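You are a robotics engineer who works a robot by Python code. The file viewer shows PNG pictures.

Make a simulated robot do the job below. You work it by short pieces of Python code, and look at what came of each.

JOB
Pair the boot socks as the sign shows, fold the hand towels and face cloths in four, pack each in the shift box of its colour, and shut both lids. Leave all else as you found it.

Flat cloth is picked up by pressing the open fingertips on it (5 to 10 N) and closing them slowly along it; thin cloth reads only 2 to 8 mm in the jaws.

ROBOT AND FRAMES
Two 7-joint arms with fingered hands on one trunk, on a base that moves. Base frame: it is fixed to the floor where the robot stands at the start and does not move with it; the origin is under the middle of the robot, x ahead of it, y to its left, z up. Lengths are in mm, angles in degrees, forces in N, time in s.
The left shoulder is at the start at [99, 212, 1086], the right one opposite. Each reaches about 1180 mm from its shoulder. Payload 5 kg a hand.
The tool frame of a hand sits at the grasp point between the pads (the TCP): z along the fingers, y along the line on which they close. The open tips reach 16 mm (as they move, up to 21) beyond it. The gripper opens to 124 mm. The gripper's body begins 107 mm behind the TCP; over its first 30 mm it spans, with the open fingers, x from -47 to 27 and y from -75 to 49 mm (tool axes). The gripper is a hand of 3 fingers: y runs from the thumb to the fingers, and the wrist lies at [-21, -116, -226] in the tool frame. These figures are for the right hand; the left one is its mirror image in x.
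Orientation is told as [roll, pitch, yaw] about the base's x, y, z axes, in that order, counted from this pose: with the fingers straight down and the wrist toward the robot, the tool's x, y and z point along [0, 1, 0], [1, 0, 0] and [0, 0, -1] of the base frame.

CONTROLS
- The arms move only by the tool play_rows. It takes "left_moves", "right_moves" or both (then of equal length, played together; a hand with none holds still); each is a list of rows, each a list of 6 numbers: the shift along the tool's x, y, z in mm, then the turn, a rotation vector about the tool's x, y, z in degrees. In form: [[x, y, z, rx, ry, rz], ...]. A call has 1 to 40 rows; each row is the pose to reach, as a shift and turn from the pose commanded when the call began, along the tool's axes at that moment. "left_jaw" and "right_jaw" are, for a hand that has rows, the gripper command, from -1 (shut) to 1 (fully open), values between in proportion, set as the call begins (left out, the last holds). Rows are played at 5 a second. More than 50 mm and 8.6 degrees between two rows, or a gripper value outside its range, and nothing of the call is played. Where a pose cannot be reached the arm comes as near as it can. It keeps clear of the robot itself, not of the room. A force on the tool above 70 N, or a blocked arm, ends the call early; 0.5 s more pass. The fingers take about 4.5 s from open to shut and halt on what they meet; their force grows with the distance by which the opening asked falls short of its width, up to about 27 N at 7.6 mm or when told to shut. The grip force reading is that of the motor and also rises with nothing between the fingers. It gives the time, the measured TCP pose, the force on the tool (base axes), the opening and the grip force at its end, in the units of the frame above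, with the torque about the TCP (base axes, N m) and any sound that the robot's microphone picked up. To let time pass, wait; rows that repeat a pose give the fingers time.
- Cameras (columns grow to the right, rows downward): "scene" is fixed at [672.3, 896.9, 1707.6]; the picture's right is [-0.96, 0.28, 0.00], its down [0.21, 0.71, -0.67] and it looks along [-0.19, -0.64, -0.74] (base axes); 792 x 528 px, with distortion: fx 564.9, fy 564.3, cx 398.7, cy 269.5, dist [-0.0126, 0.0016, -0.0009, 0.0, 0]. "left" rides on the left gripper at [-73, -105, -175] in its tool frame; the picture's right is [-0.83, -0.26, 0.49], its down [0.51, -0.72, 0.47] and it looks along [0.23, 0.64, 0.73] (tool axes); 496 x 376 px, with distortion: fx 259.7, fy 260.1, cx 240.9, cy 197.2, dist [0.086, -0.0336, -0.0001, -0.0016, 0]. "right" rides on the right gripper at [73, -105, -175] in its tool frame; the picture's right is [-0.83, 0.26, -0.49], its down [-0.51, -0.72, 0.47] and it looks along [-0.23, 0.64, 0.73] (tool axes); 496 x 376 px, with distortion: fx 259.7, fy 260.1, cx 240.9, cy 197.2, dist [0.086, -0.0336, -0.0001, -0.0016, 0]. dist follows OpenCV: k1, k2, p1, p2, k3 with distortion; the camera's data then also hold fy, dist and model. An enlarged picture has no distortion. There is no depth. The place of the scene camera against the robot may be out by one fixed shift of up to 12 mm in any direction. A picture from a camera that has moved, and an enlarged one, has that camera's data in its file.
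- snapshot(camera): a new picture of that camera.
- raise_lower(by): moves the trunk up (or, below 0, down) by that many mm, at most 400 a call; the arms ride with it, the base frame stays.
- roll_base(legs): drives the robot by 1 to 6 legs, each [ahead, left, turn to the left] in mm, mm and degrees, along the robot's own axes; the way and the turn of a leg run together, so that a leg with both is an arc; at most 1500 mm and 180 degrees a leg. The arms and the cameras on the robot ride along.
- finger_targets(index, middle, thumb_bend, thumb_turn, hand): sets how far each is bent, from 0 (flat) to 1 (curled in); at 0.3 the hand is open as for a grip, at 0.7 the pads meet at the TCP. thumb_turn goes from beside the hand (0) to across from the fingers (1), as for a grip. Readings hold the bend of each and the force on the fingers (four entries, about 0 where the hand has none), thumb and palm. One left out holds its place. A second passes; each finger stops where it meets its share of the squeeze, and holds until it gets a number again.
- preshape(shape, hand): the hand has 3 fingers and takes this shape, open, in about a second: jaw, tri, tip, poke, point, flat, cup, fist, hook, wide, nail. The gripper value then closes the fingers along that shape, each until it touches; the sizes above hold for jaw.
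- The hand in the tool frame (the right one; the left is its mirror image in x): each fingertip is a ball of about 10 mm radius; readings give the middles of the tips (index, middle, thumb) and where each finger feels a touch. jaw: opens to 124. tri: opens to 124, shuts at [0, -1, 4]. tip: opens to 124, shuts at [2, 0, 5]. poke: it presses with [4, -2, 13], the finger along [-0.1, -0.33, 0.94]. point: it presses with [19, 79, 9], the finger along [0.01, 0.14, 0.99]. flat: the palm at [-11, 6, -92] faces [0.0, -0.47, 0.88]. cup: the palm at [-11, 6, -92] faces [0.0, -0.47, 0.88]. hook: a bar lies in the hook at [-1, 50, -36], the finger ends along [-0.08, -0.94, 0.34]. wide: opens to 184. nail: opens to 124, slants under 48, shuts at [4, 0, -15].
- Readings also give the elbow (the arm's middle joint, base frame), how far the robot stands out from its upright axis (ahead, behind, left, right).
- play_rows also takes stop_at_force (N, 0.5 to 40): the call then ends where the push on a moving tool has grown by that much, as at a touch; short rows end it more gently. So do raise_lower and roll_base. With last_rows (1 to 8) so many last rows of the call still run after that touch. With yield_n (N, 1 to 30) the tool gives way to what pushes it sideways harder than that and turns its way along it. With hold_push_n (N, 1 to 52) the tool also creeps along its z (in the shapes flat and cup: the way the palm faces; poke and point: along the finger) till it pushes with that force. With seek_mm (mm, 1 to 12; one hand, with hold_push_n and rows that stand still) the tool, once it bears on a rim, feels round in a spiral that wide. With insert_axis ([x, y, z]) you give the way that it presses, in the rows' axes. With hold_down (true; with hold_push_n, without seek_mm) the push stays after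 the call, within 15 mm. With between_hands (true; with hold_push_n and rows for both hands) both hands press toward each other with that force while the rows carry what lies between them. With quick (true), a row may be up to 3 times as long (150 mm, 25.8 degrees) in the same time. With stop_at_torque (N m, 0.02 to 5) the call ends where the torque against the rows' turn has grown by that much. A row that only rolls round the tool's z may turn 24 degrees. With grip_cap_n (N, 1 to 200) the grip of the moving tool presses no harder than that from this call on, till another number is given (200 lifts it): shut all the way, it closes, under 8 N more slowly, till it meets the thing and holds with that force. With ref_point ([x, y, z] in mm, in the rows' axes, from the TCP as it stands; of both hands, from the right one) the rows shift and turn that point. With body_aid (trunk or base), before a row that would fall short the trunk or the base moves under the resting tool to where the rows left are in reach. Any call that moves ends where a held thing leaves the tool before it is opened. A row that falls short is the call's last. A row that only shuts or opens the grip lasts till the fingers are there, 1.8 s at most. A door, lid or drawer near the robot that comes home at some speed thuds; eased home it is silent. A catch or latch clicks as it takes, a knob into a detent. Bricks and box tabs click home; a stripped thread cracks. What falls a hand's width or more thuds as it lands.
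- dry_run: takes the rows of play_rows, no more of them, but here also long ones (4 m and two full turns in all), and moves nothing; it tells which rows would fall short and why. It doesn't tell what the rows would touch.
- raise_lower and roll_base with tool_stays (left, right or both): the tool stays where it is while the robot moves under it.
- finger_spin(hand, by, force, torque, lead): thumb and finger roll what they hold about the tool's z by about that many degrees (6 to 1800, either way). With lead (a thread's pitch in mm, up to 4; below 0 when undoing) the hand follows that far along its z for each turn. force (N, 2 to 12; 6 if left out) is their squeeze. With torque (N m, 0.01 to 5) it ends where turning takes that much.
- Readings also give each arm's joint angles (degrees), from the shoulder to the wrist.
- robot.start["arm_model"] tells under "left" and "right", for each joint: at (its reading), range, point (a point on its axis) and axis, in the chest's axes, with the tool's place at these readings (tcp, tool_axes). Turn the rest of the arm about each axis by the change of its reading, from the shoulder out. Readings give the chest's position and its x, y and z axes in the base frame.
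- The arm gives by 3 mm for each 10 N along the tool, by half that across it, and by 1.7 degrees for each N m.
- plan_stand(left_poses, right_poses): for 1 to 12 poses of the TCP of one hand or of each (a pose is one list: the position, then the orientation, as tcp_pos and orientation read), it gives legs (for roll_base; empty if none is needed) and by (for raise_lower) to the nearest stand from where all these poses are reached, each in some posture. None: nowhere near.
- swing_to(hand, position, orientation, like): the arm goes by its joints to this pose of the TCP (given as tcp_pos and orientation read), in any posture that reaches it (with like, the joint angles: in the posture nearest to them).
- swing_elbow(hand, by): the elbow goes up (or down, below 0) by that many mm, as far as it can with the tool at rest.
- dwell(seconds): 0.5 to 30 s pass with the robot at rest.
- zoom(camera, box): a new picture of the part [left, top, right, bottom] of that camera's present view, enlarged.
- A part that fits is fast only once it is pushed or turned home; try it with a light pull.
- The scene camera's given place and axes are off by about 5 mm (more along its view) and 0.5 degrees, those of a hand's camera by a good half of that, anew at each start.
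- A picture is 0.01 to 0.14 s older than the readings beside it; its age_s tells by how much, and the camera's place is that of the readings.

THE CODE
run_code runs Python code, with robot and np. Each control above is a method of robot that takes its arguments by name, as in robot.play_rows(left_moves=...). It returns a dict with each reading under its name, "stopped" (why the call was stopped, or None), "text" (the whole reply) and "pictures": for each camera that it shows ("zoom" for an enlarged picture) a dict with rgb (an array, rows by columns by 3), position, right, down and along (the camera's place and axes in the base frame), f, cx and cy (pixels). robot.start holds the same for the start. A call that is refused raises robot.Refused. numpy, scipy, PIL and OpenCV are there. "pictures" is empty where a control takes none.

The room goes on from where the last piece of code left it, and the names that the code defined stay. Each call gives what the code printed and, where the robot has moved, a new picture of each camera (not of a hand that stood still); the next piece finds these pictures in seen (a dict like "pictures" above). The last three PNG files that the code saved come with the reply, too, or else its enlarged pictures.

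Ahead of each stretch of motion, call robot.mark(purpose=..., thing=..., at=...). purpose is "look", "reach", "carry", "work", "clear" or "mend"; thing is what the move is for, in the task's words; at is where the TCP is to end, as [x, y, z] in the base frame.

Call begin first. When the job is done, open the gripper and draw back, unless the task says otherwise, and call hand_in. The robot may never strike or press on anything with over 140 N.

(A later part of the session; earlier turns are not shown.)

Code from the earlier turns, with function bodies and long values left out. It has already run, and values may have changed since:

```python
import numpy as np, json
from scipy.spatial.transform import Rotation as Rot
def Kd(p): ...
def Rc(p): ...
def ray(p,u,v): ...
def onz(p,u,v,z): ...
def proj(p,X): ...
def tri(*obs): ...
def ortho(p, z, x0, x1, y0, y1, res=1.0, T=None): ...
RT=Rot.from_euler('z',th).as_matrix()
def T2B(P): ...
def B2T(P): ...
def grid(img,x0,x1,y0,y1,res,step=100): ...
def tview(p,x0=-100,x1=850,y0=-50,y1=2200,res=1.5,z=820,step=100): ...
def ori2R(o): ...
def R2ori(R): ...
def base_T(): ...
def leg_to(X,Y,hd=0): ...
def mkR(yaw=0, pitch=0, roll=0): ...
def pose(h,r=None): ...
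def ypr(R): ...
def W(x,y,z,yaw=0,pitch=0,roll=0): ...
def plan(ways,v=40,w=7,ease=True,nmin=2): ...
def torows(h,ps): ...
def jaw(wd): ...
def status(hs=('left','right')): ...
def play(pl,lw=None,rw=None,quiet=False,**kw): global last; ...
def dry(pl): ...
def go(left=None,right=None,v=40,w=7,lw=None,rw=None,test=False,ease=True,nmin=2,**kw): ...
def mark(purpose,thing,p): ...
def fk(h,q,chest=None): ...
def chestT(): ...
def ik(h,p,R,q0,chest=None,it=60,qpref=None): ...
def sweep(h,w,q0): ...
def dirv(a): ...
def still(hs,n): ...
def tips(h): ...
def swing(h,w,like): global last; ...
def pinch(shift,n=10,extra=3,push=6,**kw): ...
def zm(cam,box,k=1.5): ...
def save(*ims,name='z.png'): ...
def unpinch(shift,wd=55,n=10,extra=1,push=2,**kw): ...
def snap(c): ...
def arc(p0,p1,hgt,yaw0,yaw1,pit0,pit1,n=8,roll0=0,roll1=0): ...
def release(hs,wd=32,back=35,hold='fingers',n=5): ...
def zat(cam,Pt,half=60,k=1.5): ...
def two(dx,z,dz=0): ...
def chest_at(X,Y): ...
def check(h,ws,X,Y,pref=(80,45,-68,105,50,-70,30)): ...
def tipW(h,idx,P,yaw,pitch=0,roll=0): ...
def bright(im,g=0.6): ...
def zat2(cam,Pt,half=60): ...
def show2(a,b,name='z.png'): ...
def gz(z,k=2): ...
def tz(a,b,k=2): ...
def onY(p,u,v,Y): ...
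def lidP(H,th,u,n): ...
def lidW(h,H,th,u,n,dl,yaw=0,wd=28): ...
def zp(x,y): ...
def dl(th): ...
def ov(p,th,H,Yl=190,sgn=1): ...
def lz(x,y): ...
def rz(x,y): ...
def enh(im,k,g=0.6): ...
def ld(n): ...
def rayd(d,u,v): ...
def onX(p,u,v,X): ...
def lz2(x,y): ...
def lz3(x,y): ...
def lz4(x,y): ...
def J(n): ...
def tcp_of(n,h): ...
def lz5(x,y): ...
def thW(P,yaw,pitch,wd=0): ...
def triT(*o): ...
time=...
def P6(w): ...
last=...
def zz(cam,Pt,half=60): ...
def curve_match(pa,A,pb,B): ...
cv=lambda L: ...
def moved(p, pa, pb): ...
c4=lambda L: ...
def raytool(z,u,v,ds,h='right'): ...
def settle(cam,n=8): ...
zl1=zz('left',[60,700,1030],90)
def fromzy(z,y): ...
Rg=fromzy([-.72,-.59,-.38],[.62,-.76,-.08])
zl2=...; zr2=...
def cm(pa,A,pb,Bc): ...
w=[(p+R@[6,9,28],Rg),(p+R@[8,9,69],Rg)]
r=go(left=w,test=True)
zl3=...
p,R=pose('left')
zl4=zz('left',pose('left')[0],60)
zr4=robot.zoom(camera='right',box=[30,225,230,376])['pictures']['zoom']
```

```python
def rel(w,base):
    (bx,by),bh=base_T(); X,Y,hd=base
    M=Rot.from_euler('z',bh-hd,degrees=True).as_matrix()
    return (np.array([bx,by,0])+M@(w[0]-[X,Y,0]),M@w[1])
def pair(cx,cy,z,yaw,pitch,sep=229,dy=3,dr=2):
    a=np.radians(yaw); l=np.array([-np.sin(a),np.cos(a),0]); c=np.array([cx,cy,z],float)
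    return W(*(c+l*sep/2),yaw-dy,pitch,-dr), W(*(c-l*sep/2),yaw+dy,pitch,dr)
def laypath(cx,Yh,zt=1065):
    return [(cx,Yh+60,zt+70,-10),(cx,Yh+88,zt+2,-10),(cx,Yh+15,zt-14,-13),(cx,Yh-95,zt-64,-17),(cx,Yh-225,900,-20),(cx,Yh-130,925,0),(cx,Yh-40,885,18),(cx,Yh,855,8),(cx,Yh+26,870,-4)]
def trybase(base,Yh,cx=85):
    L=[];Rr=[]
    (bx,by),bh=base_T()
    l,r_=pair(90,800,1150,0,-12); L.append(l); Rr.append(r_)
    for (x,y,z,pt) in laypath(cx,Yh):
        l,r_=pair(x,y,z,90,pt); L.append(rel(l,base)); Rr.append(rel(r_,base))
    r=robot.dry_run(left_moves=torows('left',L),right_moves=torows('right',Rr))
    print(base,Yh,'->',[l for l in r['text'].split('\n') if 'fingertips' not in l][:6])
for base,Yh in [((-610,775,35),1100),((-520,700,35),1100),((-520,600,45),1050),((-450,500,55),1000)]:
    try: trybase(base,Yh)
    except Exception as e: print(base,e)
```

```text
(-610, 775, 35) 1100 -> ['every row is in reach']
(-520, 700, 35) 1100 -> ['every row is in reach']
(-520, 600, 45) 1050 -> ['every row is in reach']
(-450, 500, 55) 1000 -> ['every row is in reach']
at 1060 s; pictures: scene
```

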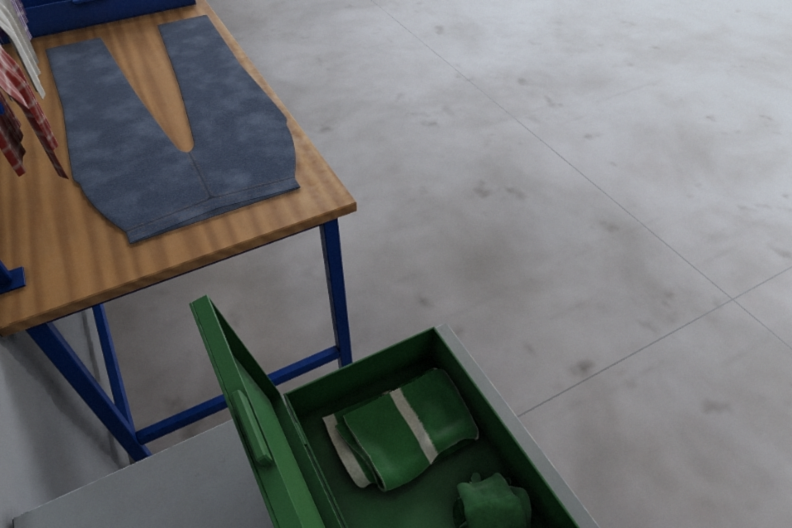

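```python
def trybase2(base,Yh,cx=85):
    L=[];Rr=[]
    l,r_=pair(90,800,1150,0,-12); L.append(l); Rr.append(r_)
    for (x,y,z,pt) in laypath(cx,Yh):
        l,r_=pair(x,y,z,90,pt); L.append(rel(l,base)); Rr.append(rel(r_,base))
    Ys=Yh-65
    for l,r_ in [(W(-60,Yh+200,1000,40,-15),W(170,Yh-60,1000,70,-15)),(W(-100,Yh+330,1050,10,-25),W(0,Ys-20,960,25,-45)),(W(-100,Yh+330,1050,10,-25),W(-100,Ys,830,0,-78)),(W(-100,Yh+330,1050,10,-25),W(-25,Ys,822,0,-80)),(W(-100,Yh+330,1050,10,-25),W(30,Ys,950,10,-45)),(W(-100,Yh+330,1050,10,-25),W(120,Ys-60,1120,50,-10))]:
        L.append(rel(l,base)); Rr.append(rel(r_,base))
    r=robot.dry_run(left_moves=torows('left',L),right_moves=torows('right',Rr))
    print(base,Yh,'->',[l for l in r['text'].split('\n') if 'fingertips' not in l][:6])
for base,Yh in [((-610,775,35),1100),((-650,775,25),1050),((-680,775,25),1000),((-640,800,20),1050),((-700,775,30),1020)]:
    try: trybase2(base,Yh)
    except Exception as e: print(base,e)
print({k:v for k,v in last.items() if k not in('text','pictures')})
```

```text
(-610, 775, 35) 1100 -> ['every row is in reach']
(-650, 775, 25) 1050 -> ['every row is in reach']
(-680, 775, 25) 1000 -> ['left hand would fall short: row 6 (row 6: joint 2, 6 at its end (1 is at the shoulder); short by 22.0 mm and 1.0 degrees; another posture of the arm reaches the last pose; with body_aid the robot looks for a place from which the rows are in reach)']
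(-640, 800, 20) 1050 -> ['every row is in reach']
(-700, 775, 30) 1020 -> ['left hand would fall short: row 6 (row 6: joint 2, 6 at its end (1 is at the shoulder); short by 53.0 mm and 2.0 degrees; another posture of the arm reaches the last pose; with body_aid the robot looks for a place from which the rows are in reach)']
{'stopped': None, 't': 1059.5, 'left_tcp_pos': [300.6, 1043.1, 1004.6], 'left_orientation': [-67.9, 4.1, -36.9], 'left_wrist_force': [0.8, 0.2, -0.2], 'left_mean force': [0.85, 0.16, -0.2], 'left_torque': [-0.05, 0.05, -0.12], 'left_width': 0.0, 'left_grasp_force': 27.4, 'left_shape': 'jaw', 'left_bend': [0.69, 0.72, 0.7, 1.0], 'left_finger forces': [0.0, 0.0, 0.1, 0.1, 0.0, 0.0], 'left_fingertips': [[-11.8, 7.2, 6.6], [16.3, 0.6, 3.4], [-2.0, -9.3, 4.4]], 'left_joint angles': [86.5, 26.1, -72.6, 58.8, 139.2, -70.4, -9.3], 'left_elbow': [-85.0, 1383.9, 1135.0], 'right_tcp_pos': [321.1, 983.3, 1230.2], 'right_orientation': [0.1, -14.8, 12.2], 'right_wrist_force': [0.3, -0.6, -0.9], 'right_mean force': [0.09, -0.56, -0.83], 'right_torque': [0.11, 0.01, 0.11], 'right_width': 0.0, 'right_grasp_force': 27.3, 'right_shape': 'jaw', 'right_bend': [0.67, 0.74, 0.7, 1.0], 'right_finger forces': [0.0, 0.0, 0.1, 0.0, 0.0, 0.0], 'right_fingertips': [[6.9, 8.3, 5.7], [-16.9, -4.8, 0.4], [-1.6, -8.9, 4.1]], 'right_joint angles': [146.5, 38.0, -120.4, 113.1, 59.2, -60.8, 87.5], 'right_elbow': [32.1, 514.9, 1523.9], "left joints allow a turn about the tool's z of": [50.0, -130.0], 'trunk travel left (down, up)': [-494.0, 69.0], 'robot x, y, heading': [-449.9, 898.9, 13.0], 'stands out': [910.0, 260.0, 480.0, 570.0], 'chest position': [-416.7, 906.7, 1312.8], 'chest axes': [[0.913, 0.2099, -0.3498], [-0.2241, 0.9746, 0.0], [0.3409, 0.0784, 0.9368]]}
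at 1060 s; pictures: scene
```

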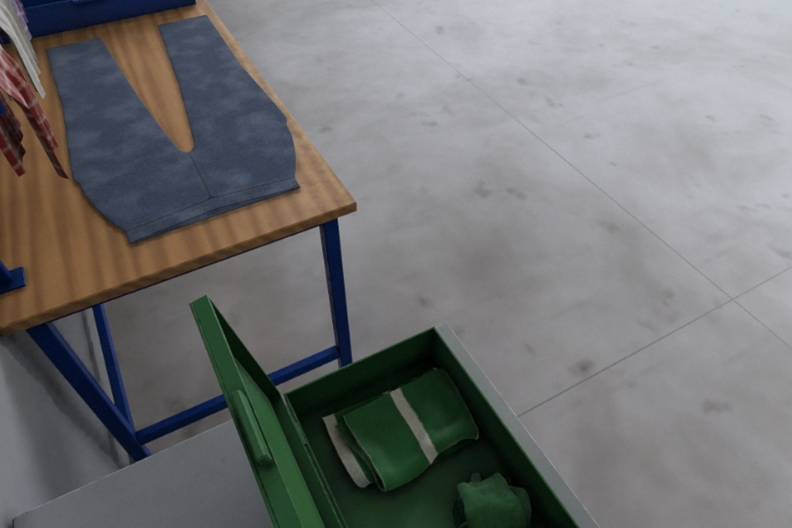

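```python
def un(v): v=np.array(v,float); return v/np.linalg.norm(v)
r1=np.array([90,672,1225.]); r2=np.array([125,652,1190.])
l3,r3=pair(89,692,1145,55,-10)
wl=[W(*(r1+230*un([-.05,.68,-.73])),-22,-3,-45),W(*(r2+229*un([-.33,.88,-.34])),15,-8,-20),l3]
wr=[W(*r1,8,-13,0),W(*r2,25,-11,1),r3]
pl=plan({'left':wl,'right':wr},25,6,True,2)
print([round(np.linalg.norm(a[0]-b[0])) for a,b in zip(pl['left'],pl['right'])])
r=dry(pl)
if 'every row' in r['text']:
    mark('mend','green face cloth',[183,626,1145])
    play(pl)
```

```text
[233, 230, 230, 230, 230, 230, 230, 228, 227, 226, 225, 225, 226, 228, 230, 230, 229, 227, 225, 224, 225, 227, 229]
dry 23 rows: every row is in reach
left fingertips at the last pose, as now bent (base frame): [[248.0, 1033.0, 1141.0], [220.0, 1039.0, 1140.0], [232.0, 1023.0, 1140.0]]
right fingertips at the last pose, as now bent (base frame): [[442.0, 955.0, 1141.0], [459.0, 934.0, 1143.0], [444.0, 936.0, 1139.0]]
t 1065.1 stopped: None
 left: p[  -5.5  756.7 1144.6] ypr[ 52.  -10.   -2.1] F[ 0.5 -0.1 -0.4] w 0.0 g 27.3 ff [0.0, 0.1, 0.0, 0.1, 0.1, 0.0] elb[-199.9 1080.4 1441.1] q[ 128   15 -105  104   71 -110  135]
 right: p[ 183.1  625.6 1144.8] ypr[ 57.9 -10.1   2.1] F[-0.4  0.2  0.3] w 0.0 g 27.0 ff [0.0, 0.0, 0.0, 0.0, 0.0, 0.0] elb[-266.9  276.  1358. ] q[ 119   42 -100   74  125  -48  -37]
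  > left joints allow a turn about the tool's z of: [290.0, -60.0]
  > right joints allow a turn about the tool's z of: [200.0, -80.0]
at 1065 s; pictures: scene, right, left
```

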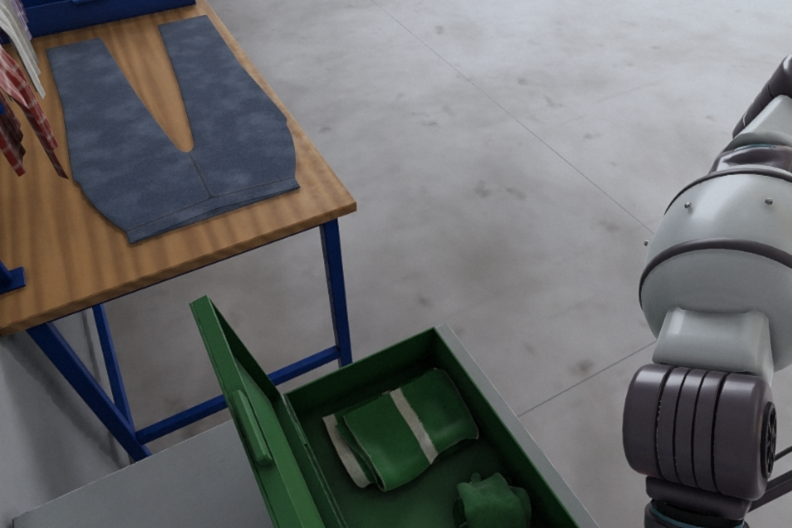

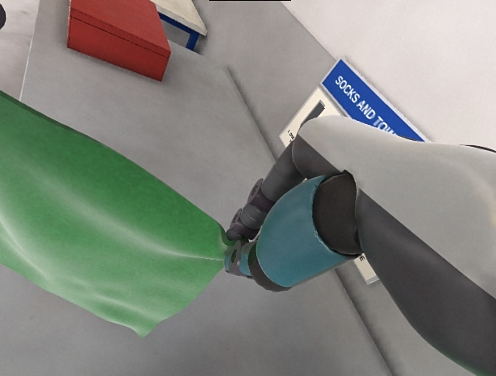

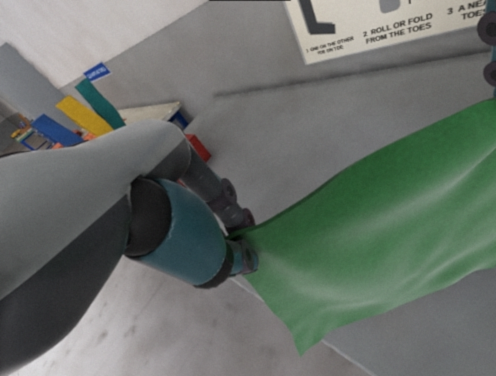

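```python
print([ (j['range']) for j in robot.start['arm_model']['left']['joints']] if 'joints' in robot.start['arm_model']['left'] else robot.start['arm_model']['left'])
def trybase3(base,Yh,cx=85):
    L=[];Rr=[]
    for (x,y,z,pt) in laypath(cx,Yh):
        l,r_=pair(x,y,z,90,pt); L.append(rel(l,base)); Rr.append(rel(r_,base))
    Ys=Yh-65
    for l,r_ in [(W(-60,Yh+200,1000,40,-15),W(170,Yh-60,1000,70,-15)),(W(-100,Yh+330,1050,10,-25),W(0,Ys-20,960,25,-45)),(W(-100,Yh+330,1050,10,-25),W(-100,Ys,830,0,-78)),(W(-100,Yh+330,1050,10,-25),W(-25,Ys,822,0,-80)),(W(-100,Yh+330,1050,10,-25),W(30,Ys,950,10,-45)),(W(-100,Yh+330,1050,10,-25),W(120,Ys-60,1120,50,-10))]:
        L.append(rel(l,base)); Rr.append(rel(r_,base))
    r=robot.dry_run(left_moves=torows('left',L),right_moves=torows('right',Rr))
    print(base,Yh,'->',[l for l in r['text'].split('\n') if 'fingertips' not in l][:6])
for base,Yh in [((-610,775,35),1100),((-600,740,42),1100),((-590,720,45),1120),((-600,740,42),1060)]:
    trybase3(base,Yh)
pLh=snap('left'); pRh=snap('right')
print('bottom corners', )
for nm,p,uv,h in (('L',pLh,(300,355),'left'),('R',pRh,(141,337),'right')):
    o,r_=ray(p,*uv); o=B2T(o); r_=RT.T@r_; c=pose(h)[0]; n=np.array([np.cos(np.radians(55)),np.sin(np.radians(55)),0])
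    print(nm,o+r_*((c-o)@n)/(r_@n),c)
```

```text
{'at': [12.41, 79.42, 86.42, 115.76, 96.81, -114.74, 16.87], 'range': [[-66.0, 170.0], [-23.0, 147.0], [-147.0, 147.0], [2.0, 144.0], [-164.0, 164.0], [-115.0, 115.0], [-172.0, 172.0]], 'point': [[20.0, 127.9, 0.0], [20.0, 211.7, 0.0], [25.7, 352.8, -25.7], [33.5, 688.6, -50.9], [10.9, 686.2, 93.1], [-34.8, 607.5, 379.3], [17.9, 607.2, 363.5]], 'axis': [[0.0, -1.0, 0.0], [0.9766, 0.0, 0.2149], [-0.0395, -0.983, 0.1793], [0.9879, -0.0115, 0.1546], [0.1521, 0.2621, -0.953], [-0.0877, -0.9568, -0.2772], [-0.9578, 0.0045, 0.2875]], 'slides': [False, False, False, False, False, False, False], 'tcp': [191.9, 585.0, 266.1], 'tool_axes': [[0.0045, 1.0, -0.0008], [0.806, -0.0031, 0.5919], [0.5918, -0.0033, -0.806]]}
(-610, 775, 35) 1100 -> ['every row is in reach']
(-600, 740, 42) 1100 -> ['every row is in reach']
(-590, 720, 45) 1120 -> ['every row is in reach']
(-600, 740, 42) 1060 -> ['left hand would fall short: row 5 (row 5: joint 2, 6 at its end (1 is at the shoulder); short by 48.0 mm and 1.0 degrees; another posture of the arm reaches the last pose; with body_aid the robot looks for a place from which the rows are in reach)']
bottom corners
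L [-44.5 784.  892.1] [  -5.5  756.7 1144.6]
R [171.4 633.8 893. ] [ 183.1  625.6 1144.8]
at 1067 s; pictures: scene
```

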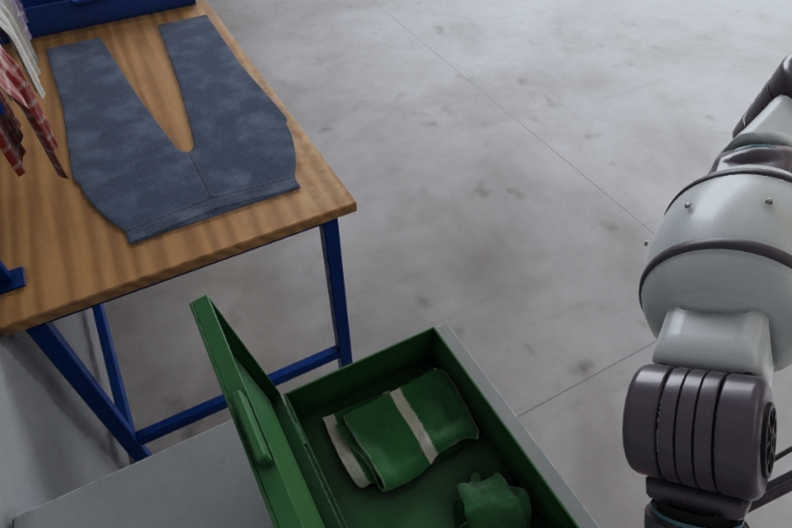

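```python
for base,Yh in [((-590,770,35),1120),((-590,770,35),1075)]:
    trybase3(base,Yh)
mark('carry','green face cloth',[200,1160,1145])
last=robot.roll_base(legs=[leg_to(-590,770,35)]); status(); print(base_T())
```

```text
(-590, 770, 35) 1120 -> ['every row is in reach']
(-590, 770, 35) 1075 -> ['every row is in reach']
t 1069.2 stopped: None
 left: p[ -10.2 1151.5 1144.1] ypr[86.8 -9.9 -2.1] F[ 0.1  0.5 -0.3] w 0.0 g 26.4 ff [0.0, 0.1, 0.0, 0.0, 0.0, 0.0] elb[-354.7 1306.4 1441. ] q[ 128   15 -105  104   71 -110  135]
 right: p[ 219.5 1151.3 1144.2] ypr[ 92.6 -10.1   2.2] F[-0.2  0.2 -0.1] w 0.0 g 26.3 ff [0.1, 0.1, 0.1, 0.0, 0.0, 0.0] elb[  49.8  606.5 1358.1] q[ 119   42 -100   74  125  -48  -37]
(array([-593.8,  769.4]), 35.25)
at 1069 s; pictures: scene, right, left
```

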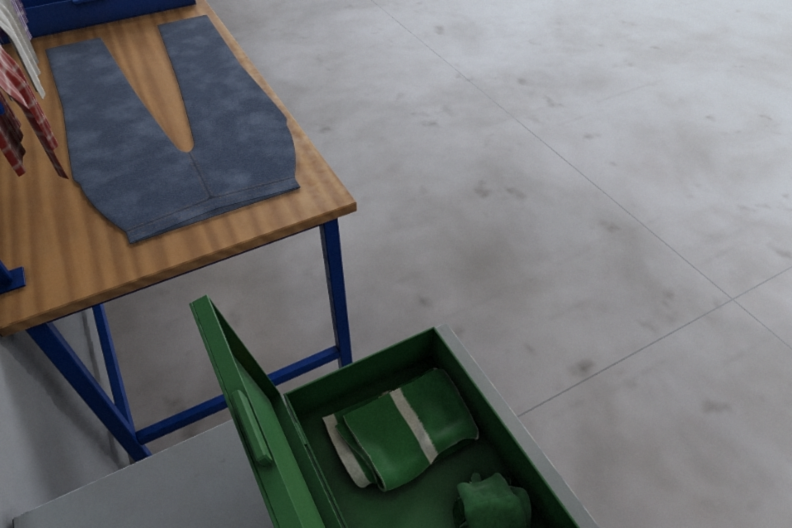

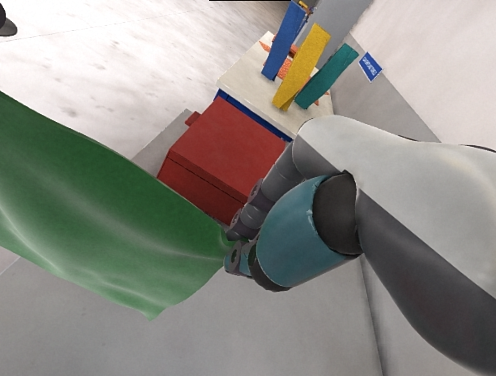

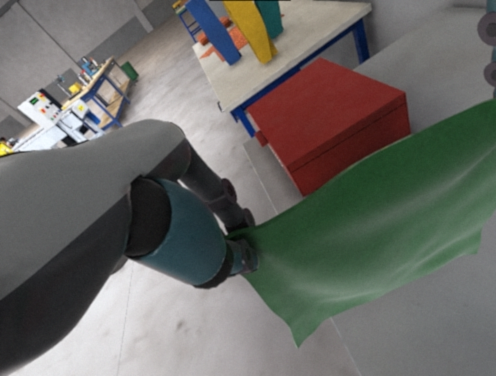

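```python
for i in range(5):
    r_=robot.snapshot(camera='left'); print(r_['t'],end=' '); time.sleep(2.5)
pLh=snap('left'); pRh=snap('right')
save(enh(pLh['rgb'],2,0.7),enh(pRh['rgb'],2,0.7),name='n20.png')
```

```text
Traceback (most recent call last):
  File "code317", line 2, in <module>
    r_=robot.snapshot(camera='left'); print(r_['t'],end=' '); time.sleep(2.5)
                                            ~~^^^^^
KeyError: 't'
at 1073 s; pictures: none, as the robot has not moved
```

```python
for i in range(4):
    r_=robot.snapshot(camera='left'); print(r_['text'][:60].replace('\n',' '),end=' | '); time.sleep(2.0)
pLh=snap('left'); pRh=snap('right')
save(enh(pLh['rgb'],2,0.7),enh(pRh['rgb'],2,0.7),name='n20.png')
```

```text
taken | taken | taken | taken |
at 1074 s; pictures: n20.png
```

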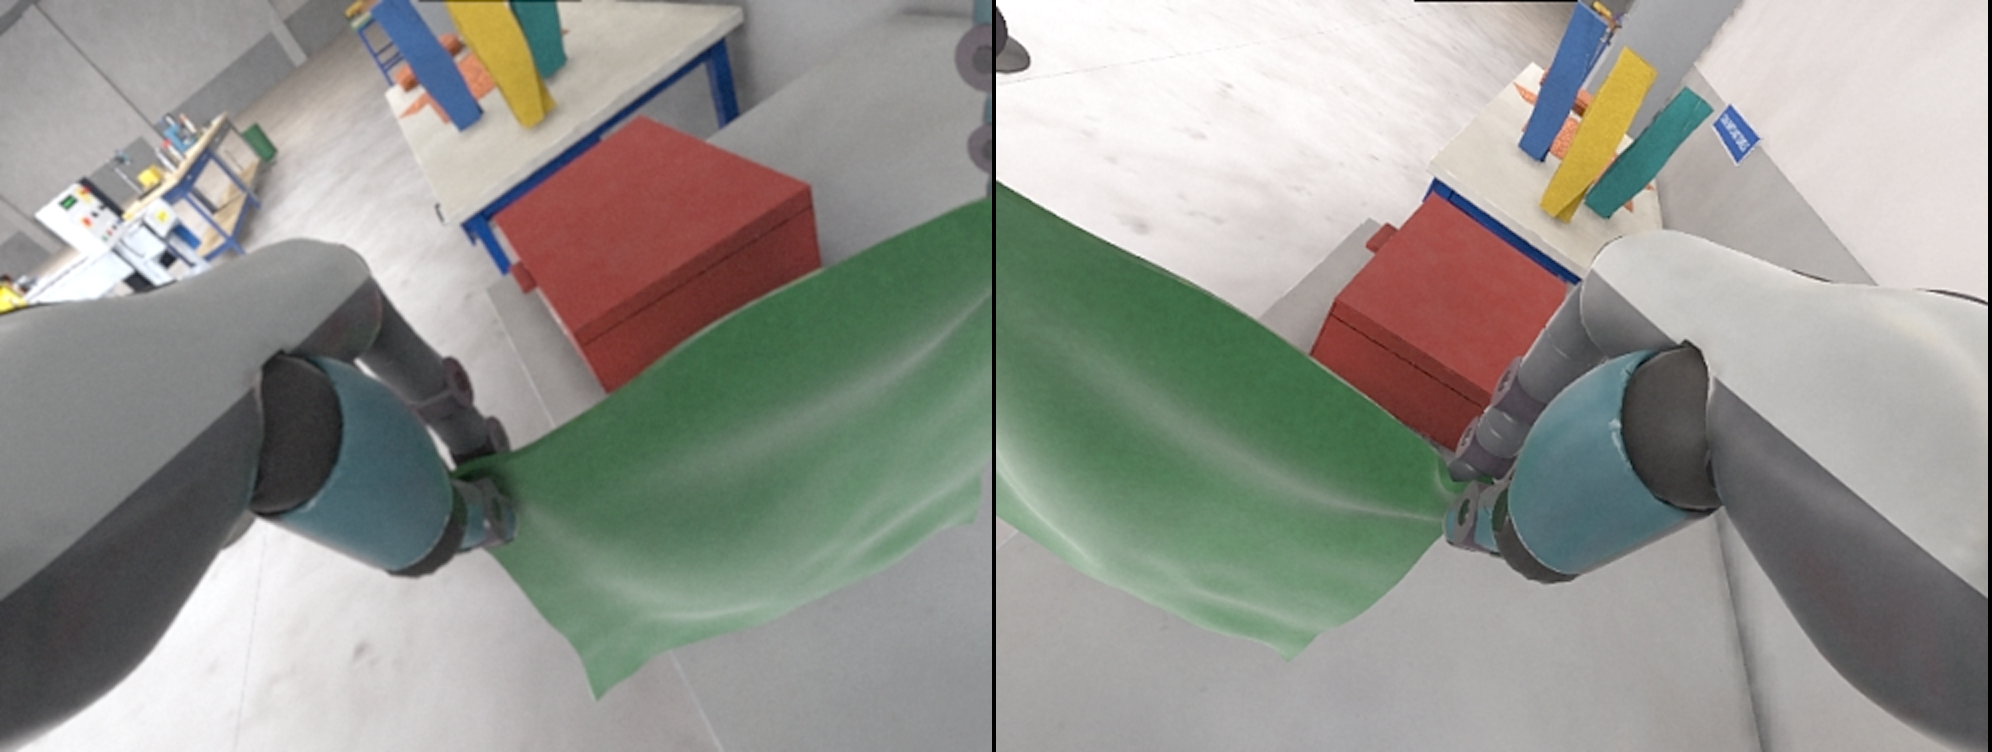

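```python
print('R bottom corner',triT((pLh,975/2,521/2),(pRh,(1289-996)/2,660/2)))
for z in (890,900,910,920): print(z,'L corner',B2T(onz(pLh,598/2,700/2,z)).round(0))
for uv in ((722,750),(672,650),(555,425),(488,290)): print('edge',B2T(onz(pLh,uv[0]/2,uv[1]/2,820)).round(0))
print('edge R',B2T(onz(pRh,(1262-996)/2,315/2,822)).round(0),B2T(onz(pRh,(1369-996)/2,218/2,822)).round(0),B2T(onz(pRh,2,540/2,822)).round(0))
print('red',B2T(onz(pLh,583/2,343/2,915)).round(0),B2T(onz(pLh,812/2,205/2,915)).round(0))
```

```text
R bottom corner (array([ 206.2, 1154.2,  902.7]), [2.4, 2.4])
890 L corner [ -58. 1157.  890.]
900 L corner [ -55. 1153.  900.]
910 L corner [ -53. 1150.  910.]
920 L corner [ -50. 1146.  920.]
edge [  -3. 1119.  820.]
edge [  -1. 1190.  820.]
edge [  -1. 1479.  820.]
edge [   4. 1861.  820.]
edge R [  -7. 1520.  822.] [  -7. 1874.  822.] [ -10. 1179.  822.]
red [  80. 1475.  915.] [ 342. 1468.  915.]
at 1074 s; pictures: none, as the robot has not moved
```

```python
for z in (880,890,900,910):
    a=B2T(onz(pLh,598/2,700/2,z)); b=B2T(onz(pLh,975/2,521/2,z)); c=B2T(onz(pRh,(1289-996)/2,660/2,z))
    print(z,'Lcam L',a.round(0),'Lcam R',b.round(0),'Rcam R',c.round(0))
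print(B2T(pLh['position']),B2T(pRh['position']))
# other hand's fingers seen from each camera -> offset between the arms
print(proj(pLh,T2B(tips('right')[0]))*2, proj(pRh,T2B(tips('left')[0]))*2)
```

```text
880 Lcam L [ -61. 1160.  880.] Lcam R [ 215. 1160.  880.] Rcam R [ 209. 1165.  880.]
890 Lcam L [ -58. 1157.  890.] Lcam R [ 211. 1156.  890.] Rcam R [ 208. 1161.  890.]
900 Lcam L [ -55. 1153.  900.] Lcam R [ 207. 1153.  900.] Rcam R [ 207. 1158.  900.]
910 Lcam L [ -53. 1150.  910.] Lcam R [ 203. 1149.  910.] Rcam R [ 206. 1154.  910.]
[  49.3 1012.2 1302.5] [ 159.3 1013.3 1302.6]
[[1009.4  174.1]] [[-54.  189.2]]
at 1074 s; pictures: none, as the robot has not moved
```

```python
XL,XR=-26,203
path=[(1195,1125,-10,0),(1212,1112,-10,0),(1210,1088,-10,0),(1177,1078,-11,5),(1134,1069,-12,10),(1080,1049,-14,18),(1014,1010,-16,28),(944,962,-18,38),(874,912,-20,48)]
wr=[W(XR,y,z,93,pt,2) for y,z,pt,th in path]
wl=[W(XL,y+18*np.sin(np.radians(th)),z-1-18*np.cos(np.radians(th)),87,pt,-2) for y,z,pt,th in path]
r=go(left=wl,right=wr,v=16,test=True)
if 'every row' in r['text']:
    mark('work','green face cloth',[XR,874,912])
    go(left=wl,right=wr,v=16)
    pL=snap('left'); pR=snap('right')
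    save(tview(pL,-150,350,800,1250,0.7,step=50),tview(pR,-150,350,800,1250,0.7,z=822,step=50),name='n21.png')
```

```text
dry 33 rows: every row is in reach
left fingertips at the last pose, as now bent (base frame): [[196.0, 1164.0, 896.0], [169.0, 1151.0, 896.0], [188.0, 1148.0, 893.0]]
right fingertips at the last pose, as now bent (base frame): [[401.0, 1198.0, 910.0], [428.0, 1190.0, 909.0], [414.0, 1183.0, 906.0]]
t 1081.1 stopped: None
 left: p[-27.1 886.7 899.3] ypr[ 86.8 -20.2  -1.9] F[ 0.1  0.5 -0.2] w 0.0 g 26.8 ff [0.1, 0.0, 0.1, 0.0, 0.0, 0.1] elb[-202.1 1065.5 1284. ] q[ 110  -20 -119   90   71 -115  163]
 right: p[202.2 873.5 912.5] ypr[ 93.  -19.8   2.2] F[-0.2  0.1 -0.4] w 0.0 g 27.4 ff [0.0, 0.0, 0.0, 0.0, 0.1, 0.1] elb[ -25.3  372.2 1238.1] q[ 90  70 -90  89 144 -38 -77]
  > left joints allow a turn about the tool's z of: [140.0, -10.0]
  > right joints allow a turn about the tool's z of: [30.0, -130.0]
at 1081 s; pictures: scene, right, left, n21.png
```

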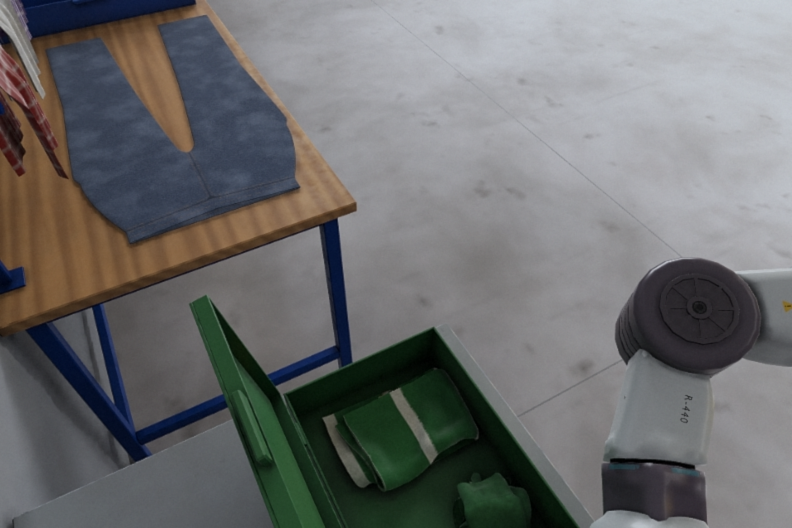

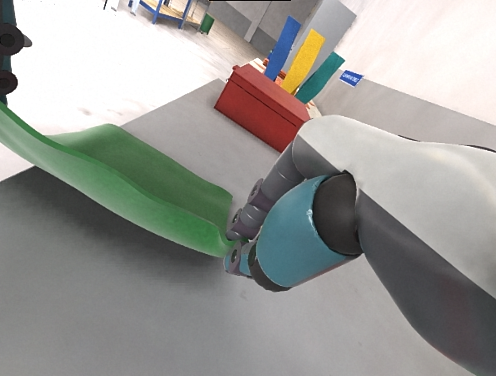

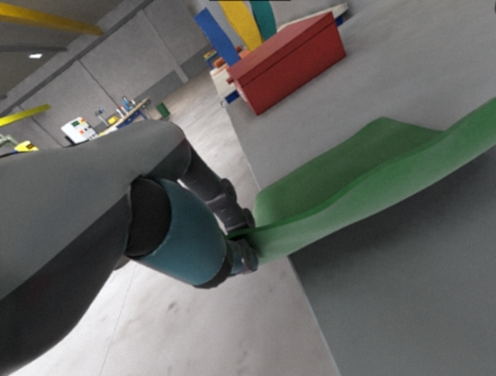

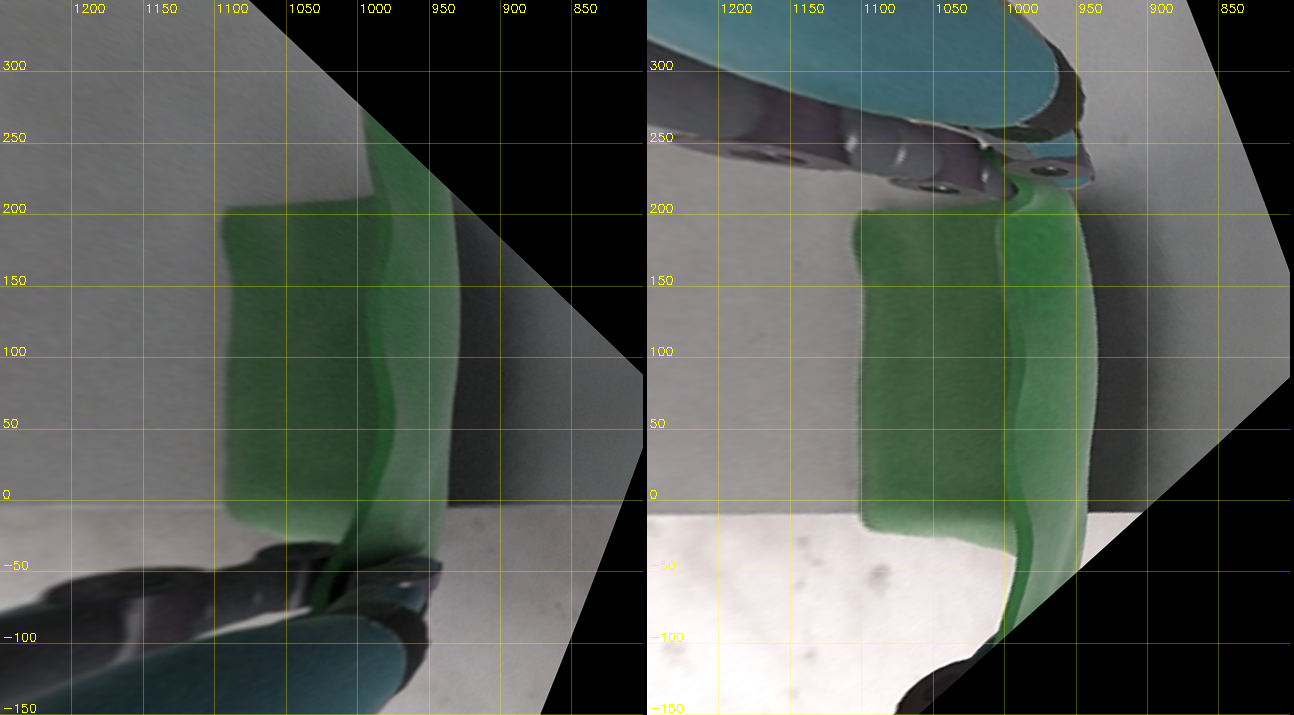

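```python
XL,XR=-6,223
wr=[W(XR,858,945,93,-16,2)]; wl=[W(XL,870,930,87,-16,-2)]
r=go(left=wl,right=wr,v=10,test=True)
if 'every row' not in r['text']:
    wr=[W(XR,872,958,93,-14,2)]; wl=[W(XL,883,943,87,-14,-2)]
    r=go(left=wl,right=wr,v=10,test=True)
if 'every row' in r['text']:
    go(left=wl,right=wr,v=10)
    pL=snap('left'); pR=snap('right')
    save(tview(pL,-150,350,800,1250,0.7,step=50),tview(pR,-150,350,800,1250,0.7,z=822,step=50),name='n22.png')
```

```text
dry 6 rows: every row is in reach
left fingertips at the last pose, as now bent (base frame): [[220.0, 1152.0, 927.0], [193.0, 1139.0, 926.0], [212.0, 1135.0, 924.0]]
right fingertips at the last pose, as now bent (base frame): [[425.0, 1187.0, 942.0], [451.0, 1179.0, 942.0], [438.0, 1172.0, 939.0]]
t 1083.0 stopped: None
 left: p[ -5.4 870.5 930. ] ypr[ 87.  -16.2  -2.3] F[ 0.   0.5 -0.3] w 0.0 g 27.3 ff [0.1, 0.0, 0.0, 0.1, 0.1, 0.0] elb[-202.9 1071.  1293.8] q[ 111  -19 -114   88   71 -115  159]
 right: p[222.8 858.3 944.8] ypr[ 92.8 -16.6   1.9] F[-0.3 -0.1 -0.1] w 0.0 g 27.1 ff [0.0, 0.1, 0.0, 0.0, 0.0, 0.1] elb[ -24.9  369.9 1253.1] q[ 94  71 -90  88 138 -42 -70]
  > left joints allow a turn about the tool's z of: [140.0, -10.0]
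  > right joints allow a turn about the tool's z of: [30.0, -130.0]
at 1083 s; pictures: scene, right, left, n22.png
```

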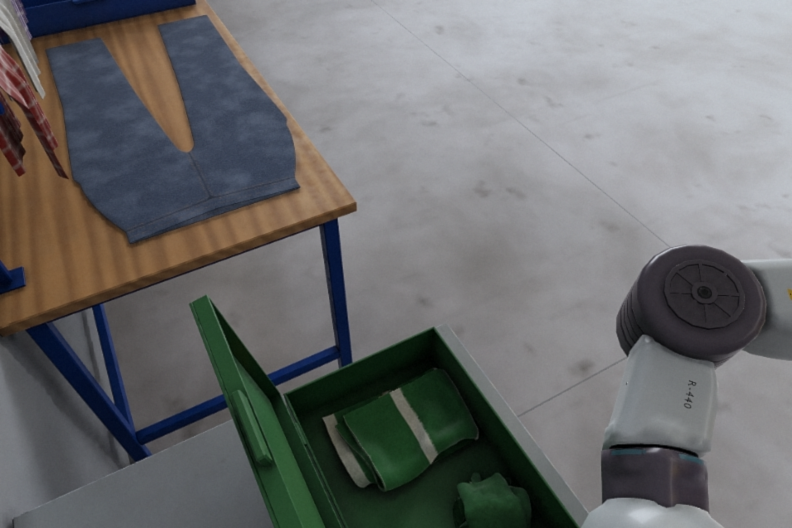

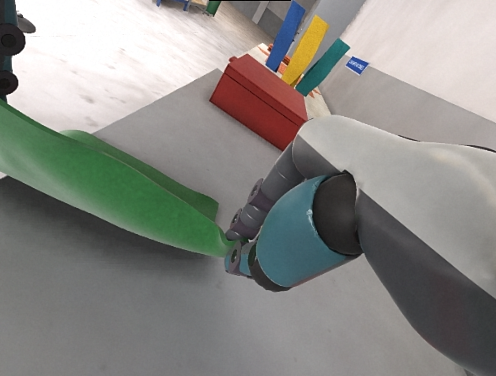

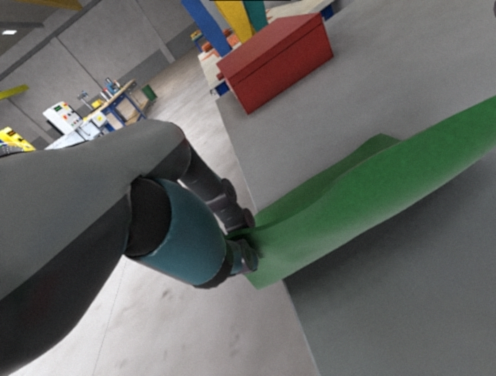

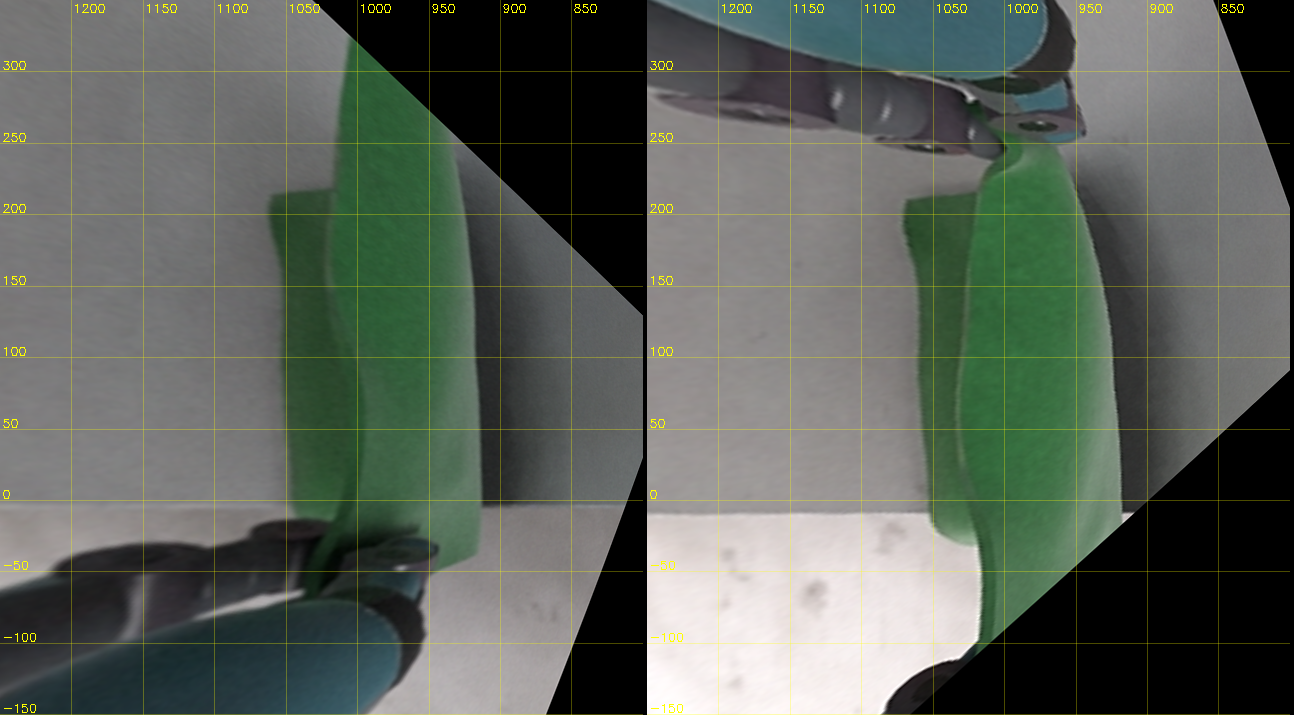

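```python
wr=[W(221,880,920,94,-8,2),W(217,925,908,96,5,2),W(212,975,892,97,15,2),W(208,1015,872,97,18,2)]
wl=[W(-7,878,903,88,-8,-2),W(-11,905,893,90,5,-2),W(-16,946,882,91,15,-2),W(-20,983,866,91,18,-2)]
r=go(left=wl,right=wr,v=14,test=True)
if 'every row' in r['text']:
    go(left=wl,right=wr,v=14)
    pL=snap('left'); pR=snap('right')
    save(tview(pL,-120,300,830,1150,0.5,z=828,step=50),tview(pR,-120,300,830,1150,0.5,z=830,step=50),name='n23.png')
```

```text
dry 15 rows: every row is in reach
left fingertips at the last pose, as now bent (base frame): [[181.0, 1255.0, 858.0], [155.0, 1242.0, 862.0], [174.0, 1240.0, 864.0]]
right fingertips at the last pose, as now bent (base frame): [[377.0, 1332.0, 863.0], [403.0, 1329.0, 871.0], [390.0, 1320.0, 870.0]]
t 1086.7 stopped: None
 left: p[-20.7 981.6 865.3] ypr[91.2 18.2 -2. ] F[ 0.4  0.6 -0.2] w 0.0 g 26.8 ff [0.0, 0.1, 0.0, 0.0, 0.0, 0.0] elb[-322.7 1280.7 1196. ] q[  98   10 -100   99   64  -96  148]
 right: p[ 207.8 1014.   871.4] ypr[97.1 18.2  1.8] F[ 0.3 -0.2 -0.4] w 0.0 g 27.2 ff [0.1, 0.0, 0.0, 0.0, 0.0, 0.0] elb[  51.5  609.1 1277.1] q[ 108   41 -109   74  107  -54  -35]
  > left joints allow a turn about the tool's z of: [360.0, -40.0]
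  > right joints allow a turn about the tool's z of: [90.0, -80.0]
at 1087 s; pictures: scene, right, left, n23.png
```

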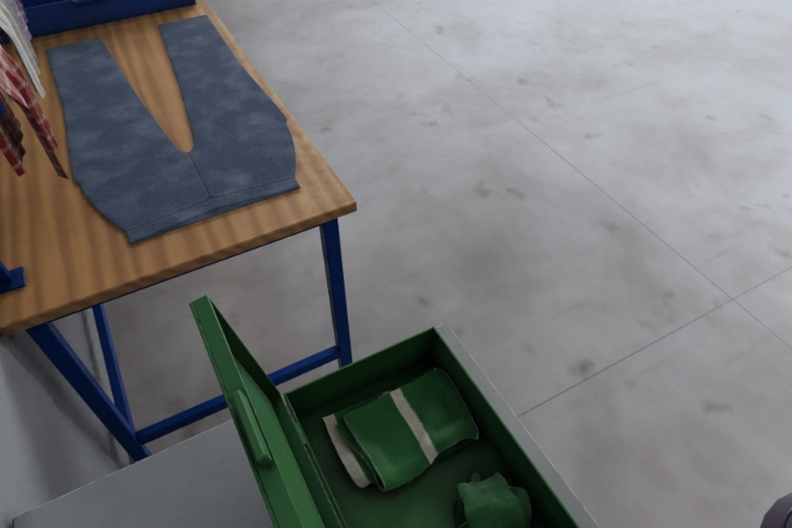

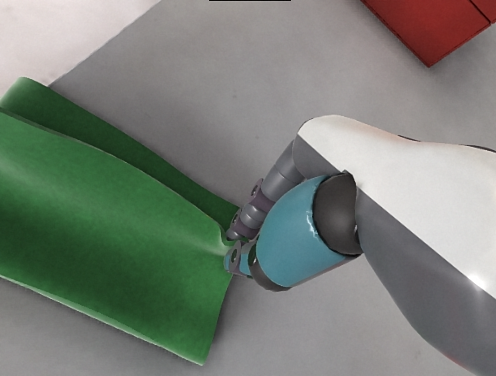

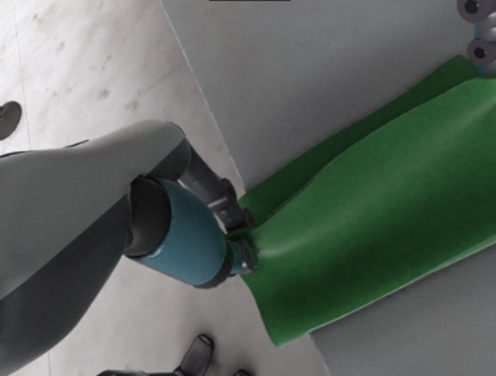

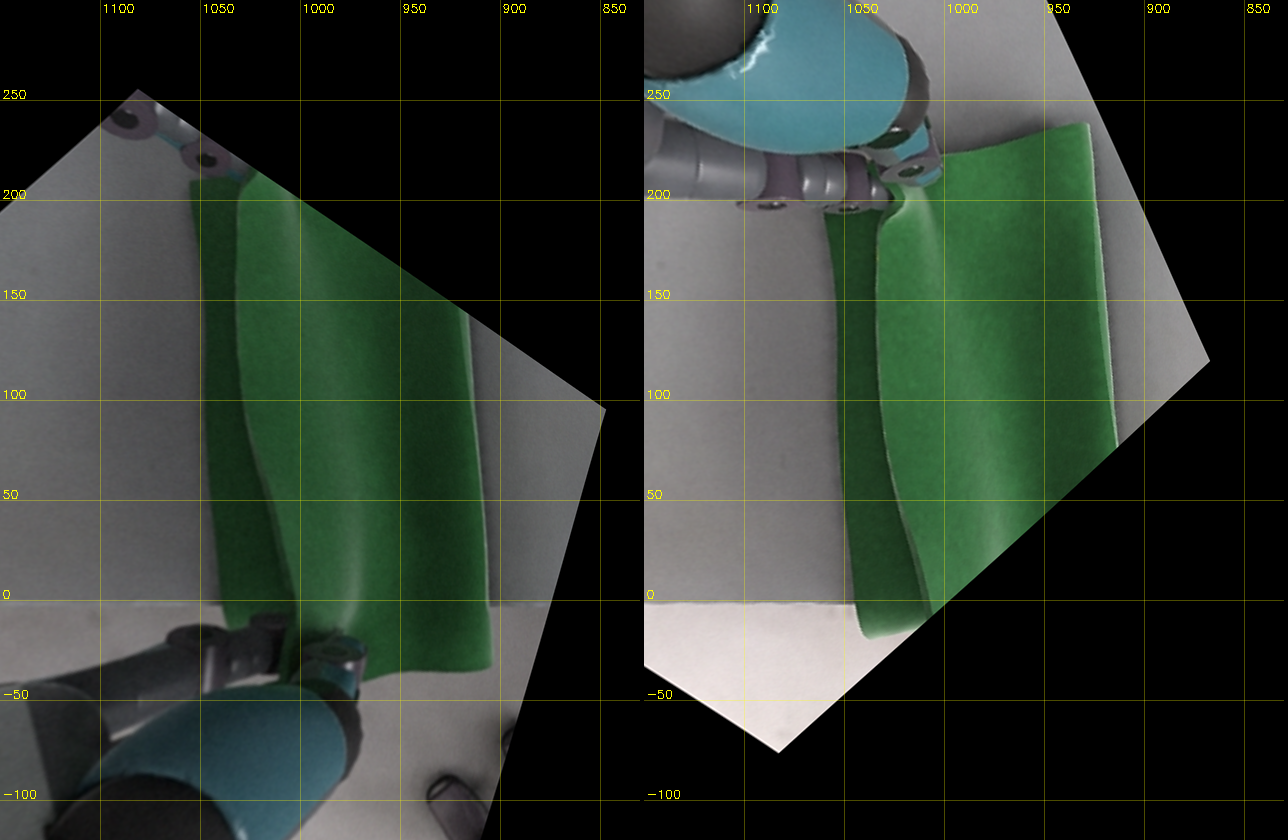

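```python
zf=robot.zoom(camera='left',box=[80,250,280,376])['pictures']['zoom']
wr=[W(201,1034,857,97,9,2)]; wl=[W(-27,999,853,91,9,-2)]
r=go(left=wl,right=wr,v=9,w=4,test=True)
if 'every row' in r['text']:
    go(left=wl,right=wr,v=9,w=4)
    pL=snap('left'); pR=snap('right')
    save(tview(pL,-120,300,830,1150,0.5,z=828,step=50),tview(pR,-120,300,830,1150,0.5,z=830,step=50),enh(zf['rgb'],1,0.7),name='n24.png')
print(B2T(onz(pL,200,355,0)))
```

```text
dry 5 rows: every row is in reach
left fingertips at the last pose, as now bent (base frame): [[170.0, 1272.0, 846.0], [145.0, 1258.0, 850.0], [164.0, 1256.0, 850.0]]
right fingertips at the last pose, as now bent (base frame): [[366.0, 1351.0, 849.0], [392.0, 1346.0, 856.0], [379.0, 1338.0, 854.0]]
t 1088.1 stopped: None
 left: p[-27.  999.7 852.6] ypr[91.1  9.3 -1.8] F[0.  0.5 0. ] w 0.0 g 27.6 ff [0.1, 0.0, 0.1, 0.0, 0.1, 0.0] elb[-309.4 1266.5 1200.1] q[  98    8 -104   98   61 -100  150]
 right: p[ 200.9 1034.1  856.2] ypr[97.1  9.1  2.1] F[-0.1 -0.1 -0.1] w 0.0 g 27.0 ff [0.0, 0.1, 0.1, 0.0, 0.0, 0.1] elb[  47.7  591.6 1250. ] q[ 103   43 -105   75  110  -48  -40]
  > left joints allow a turn about the tool's z of: [360.0, -30.0]
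  > right joints allow a turn about the tool's z of: [210.0, -100.0]
[-628.5 1013.1    0. ]
at 1088 s; pictures: scene, right, left, n24.png
```

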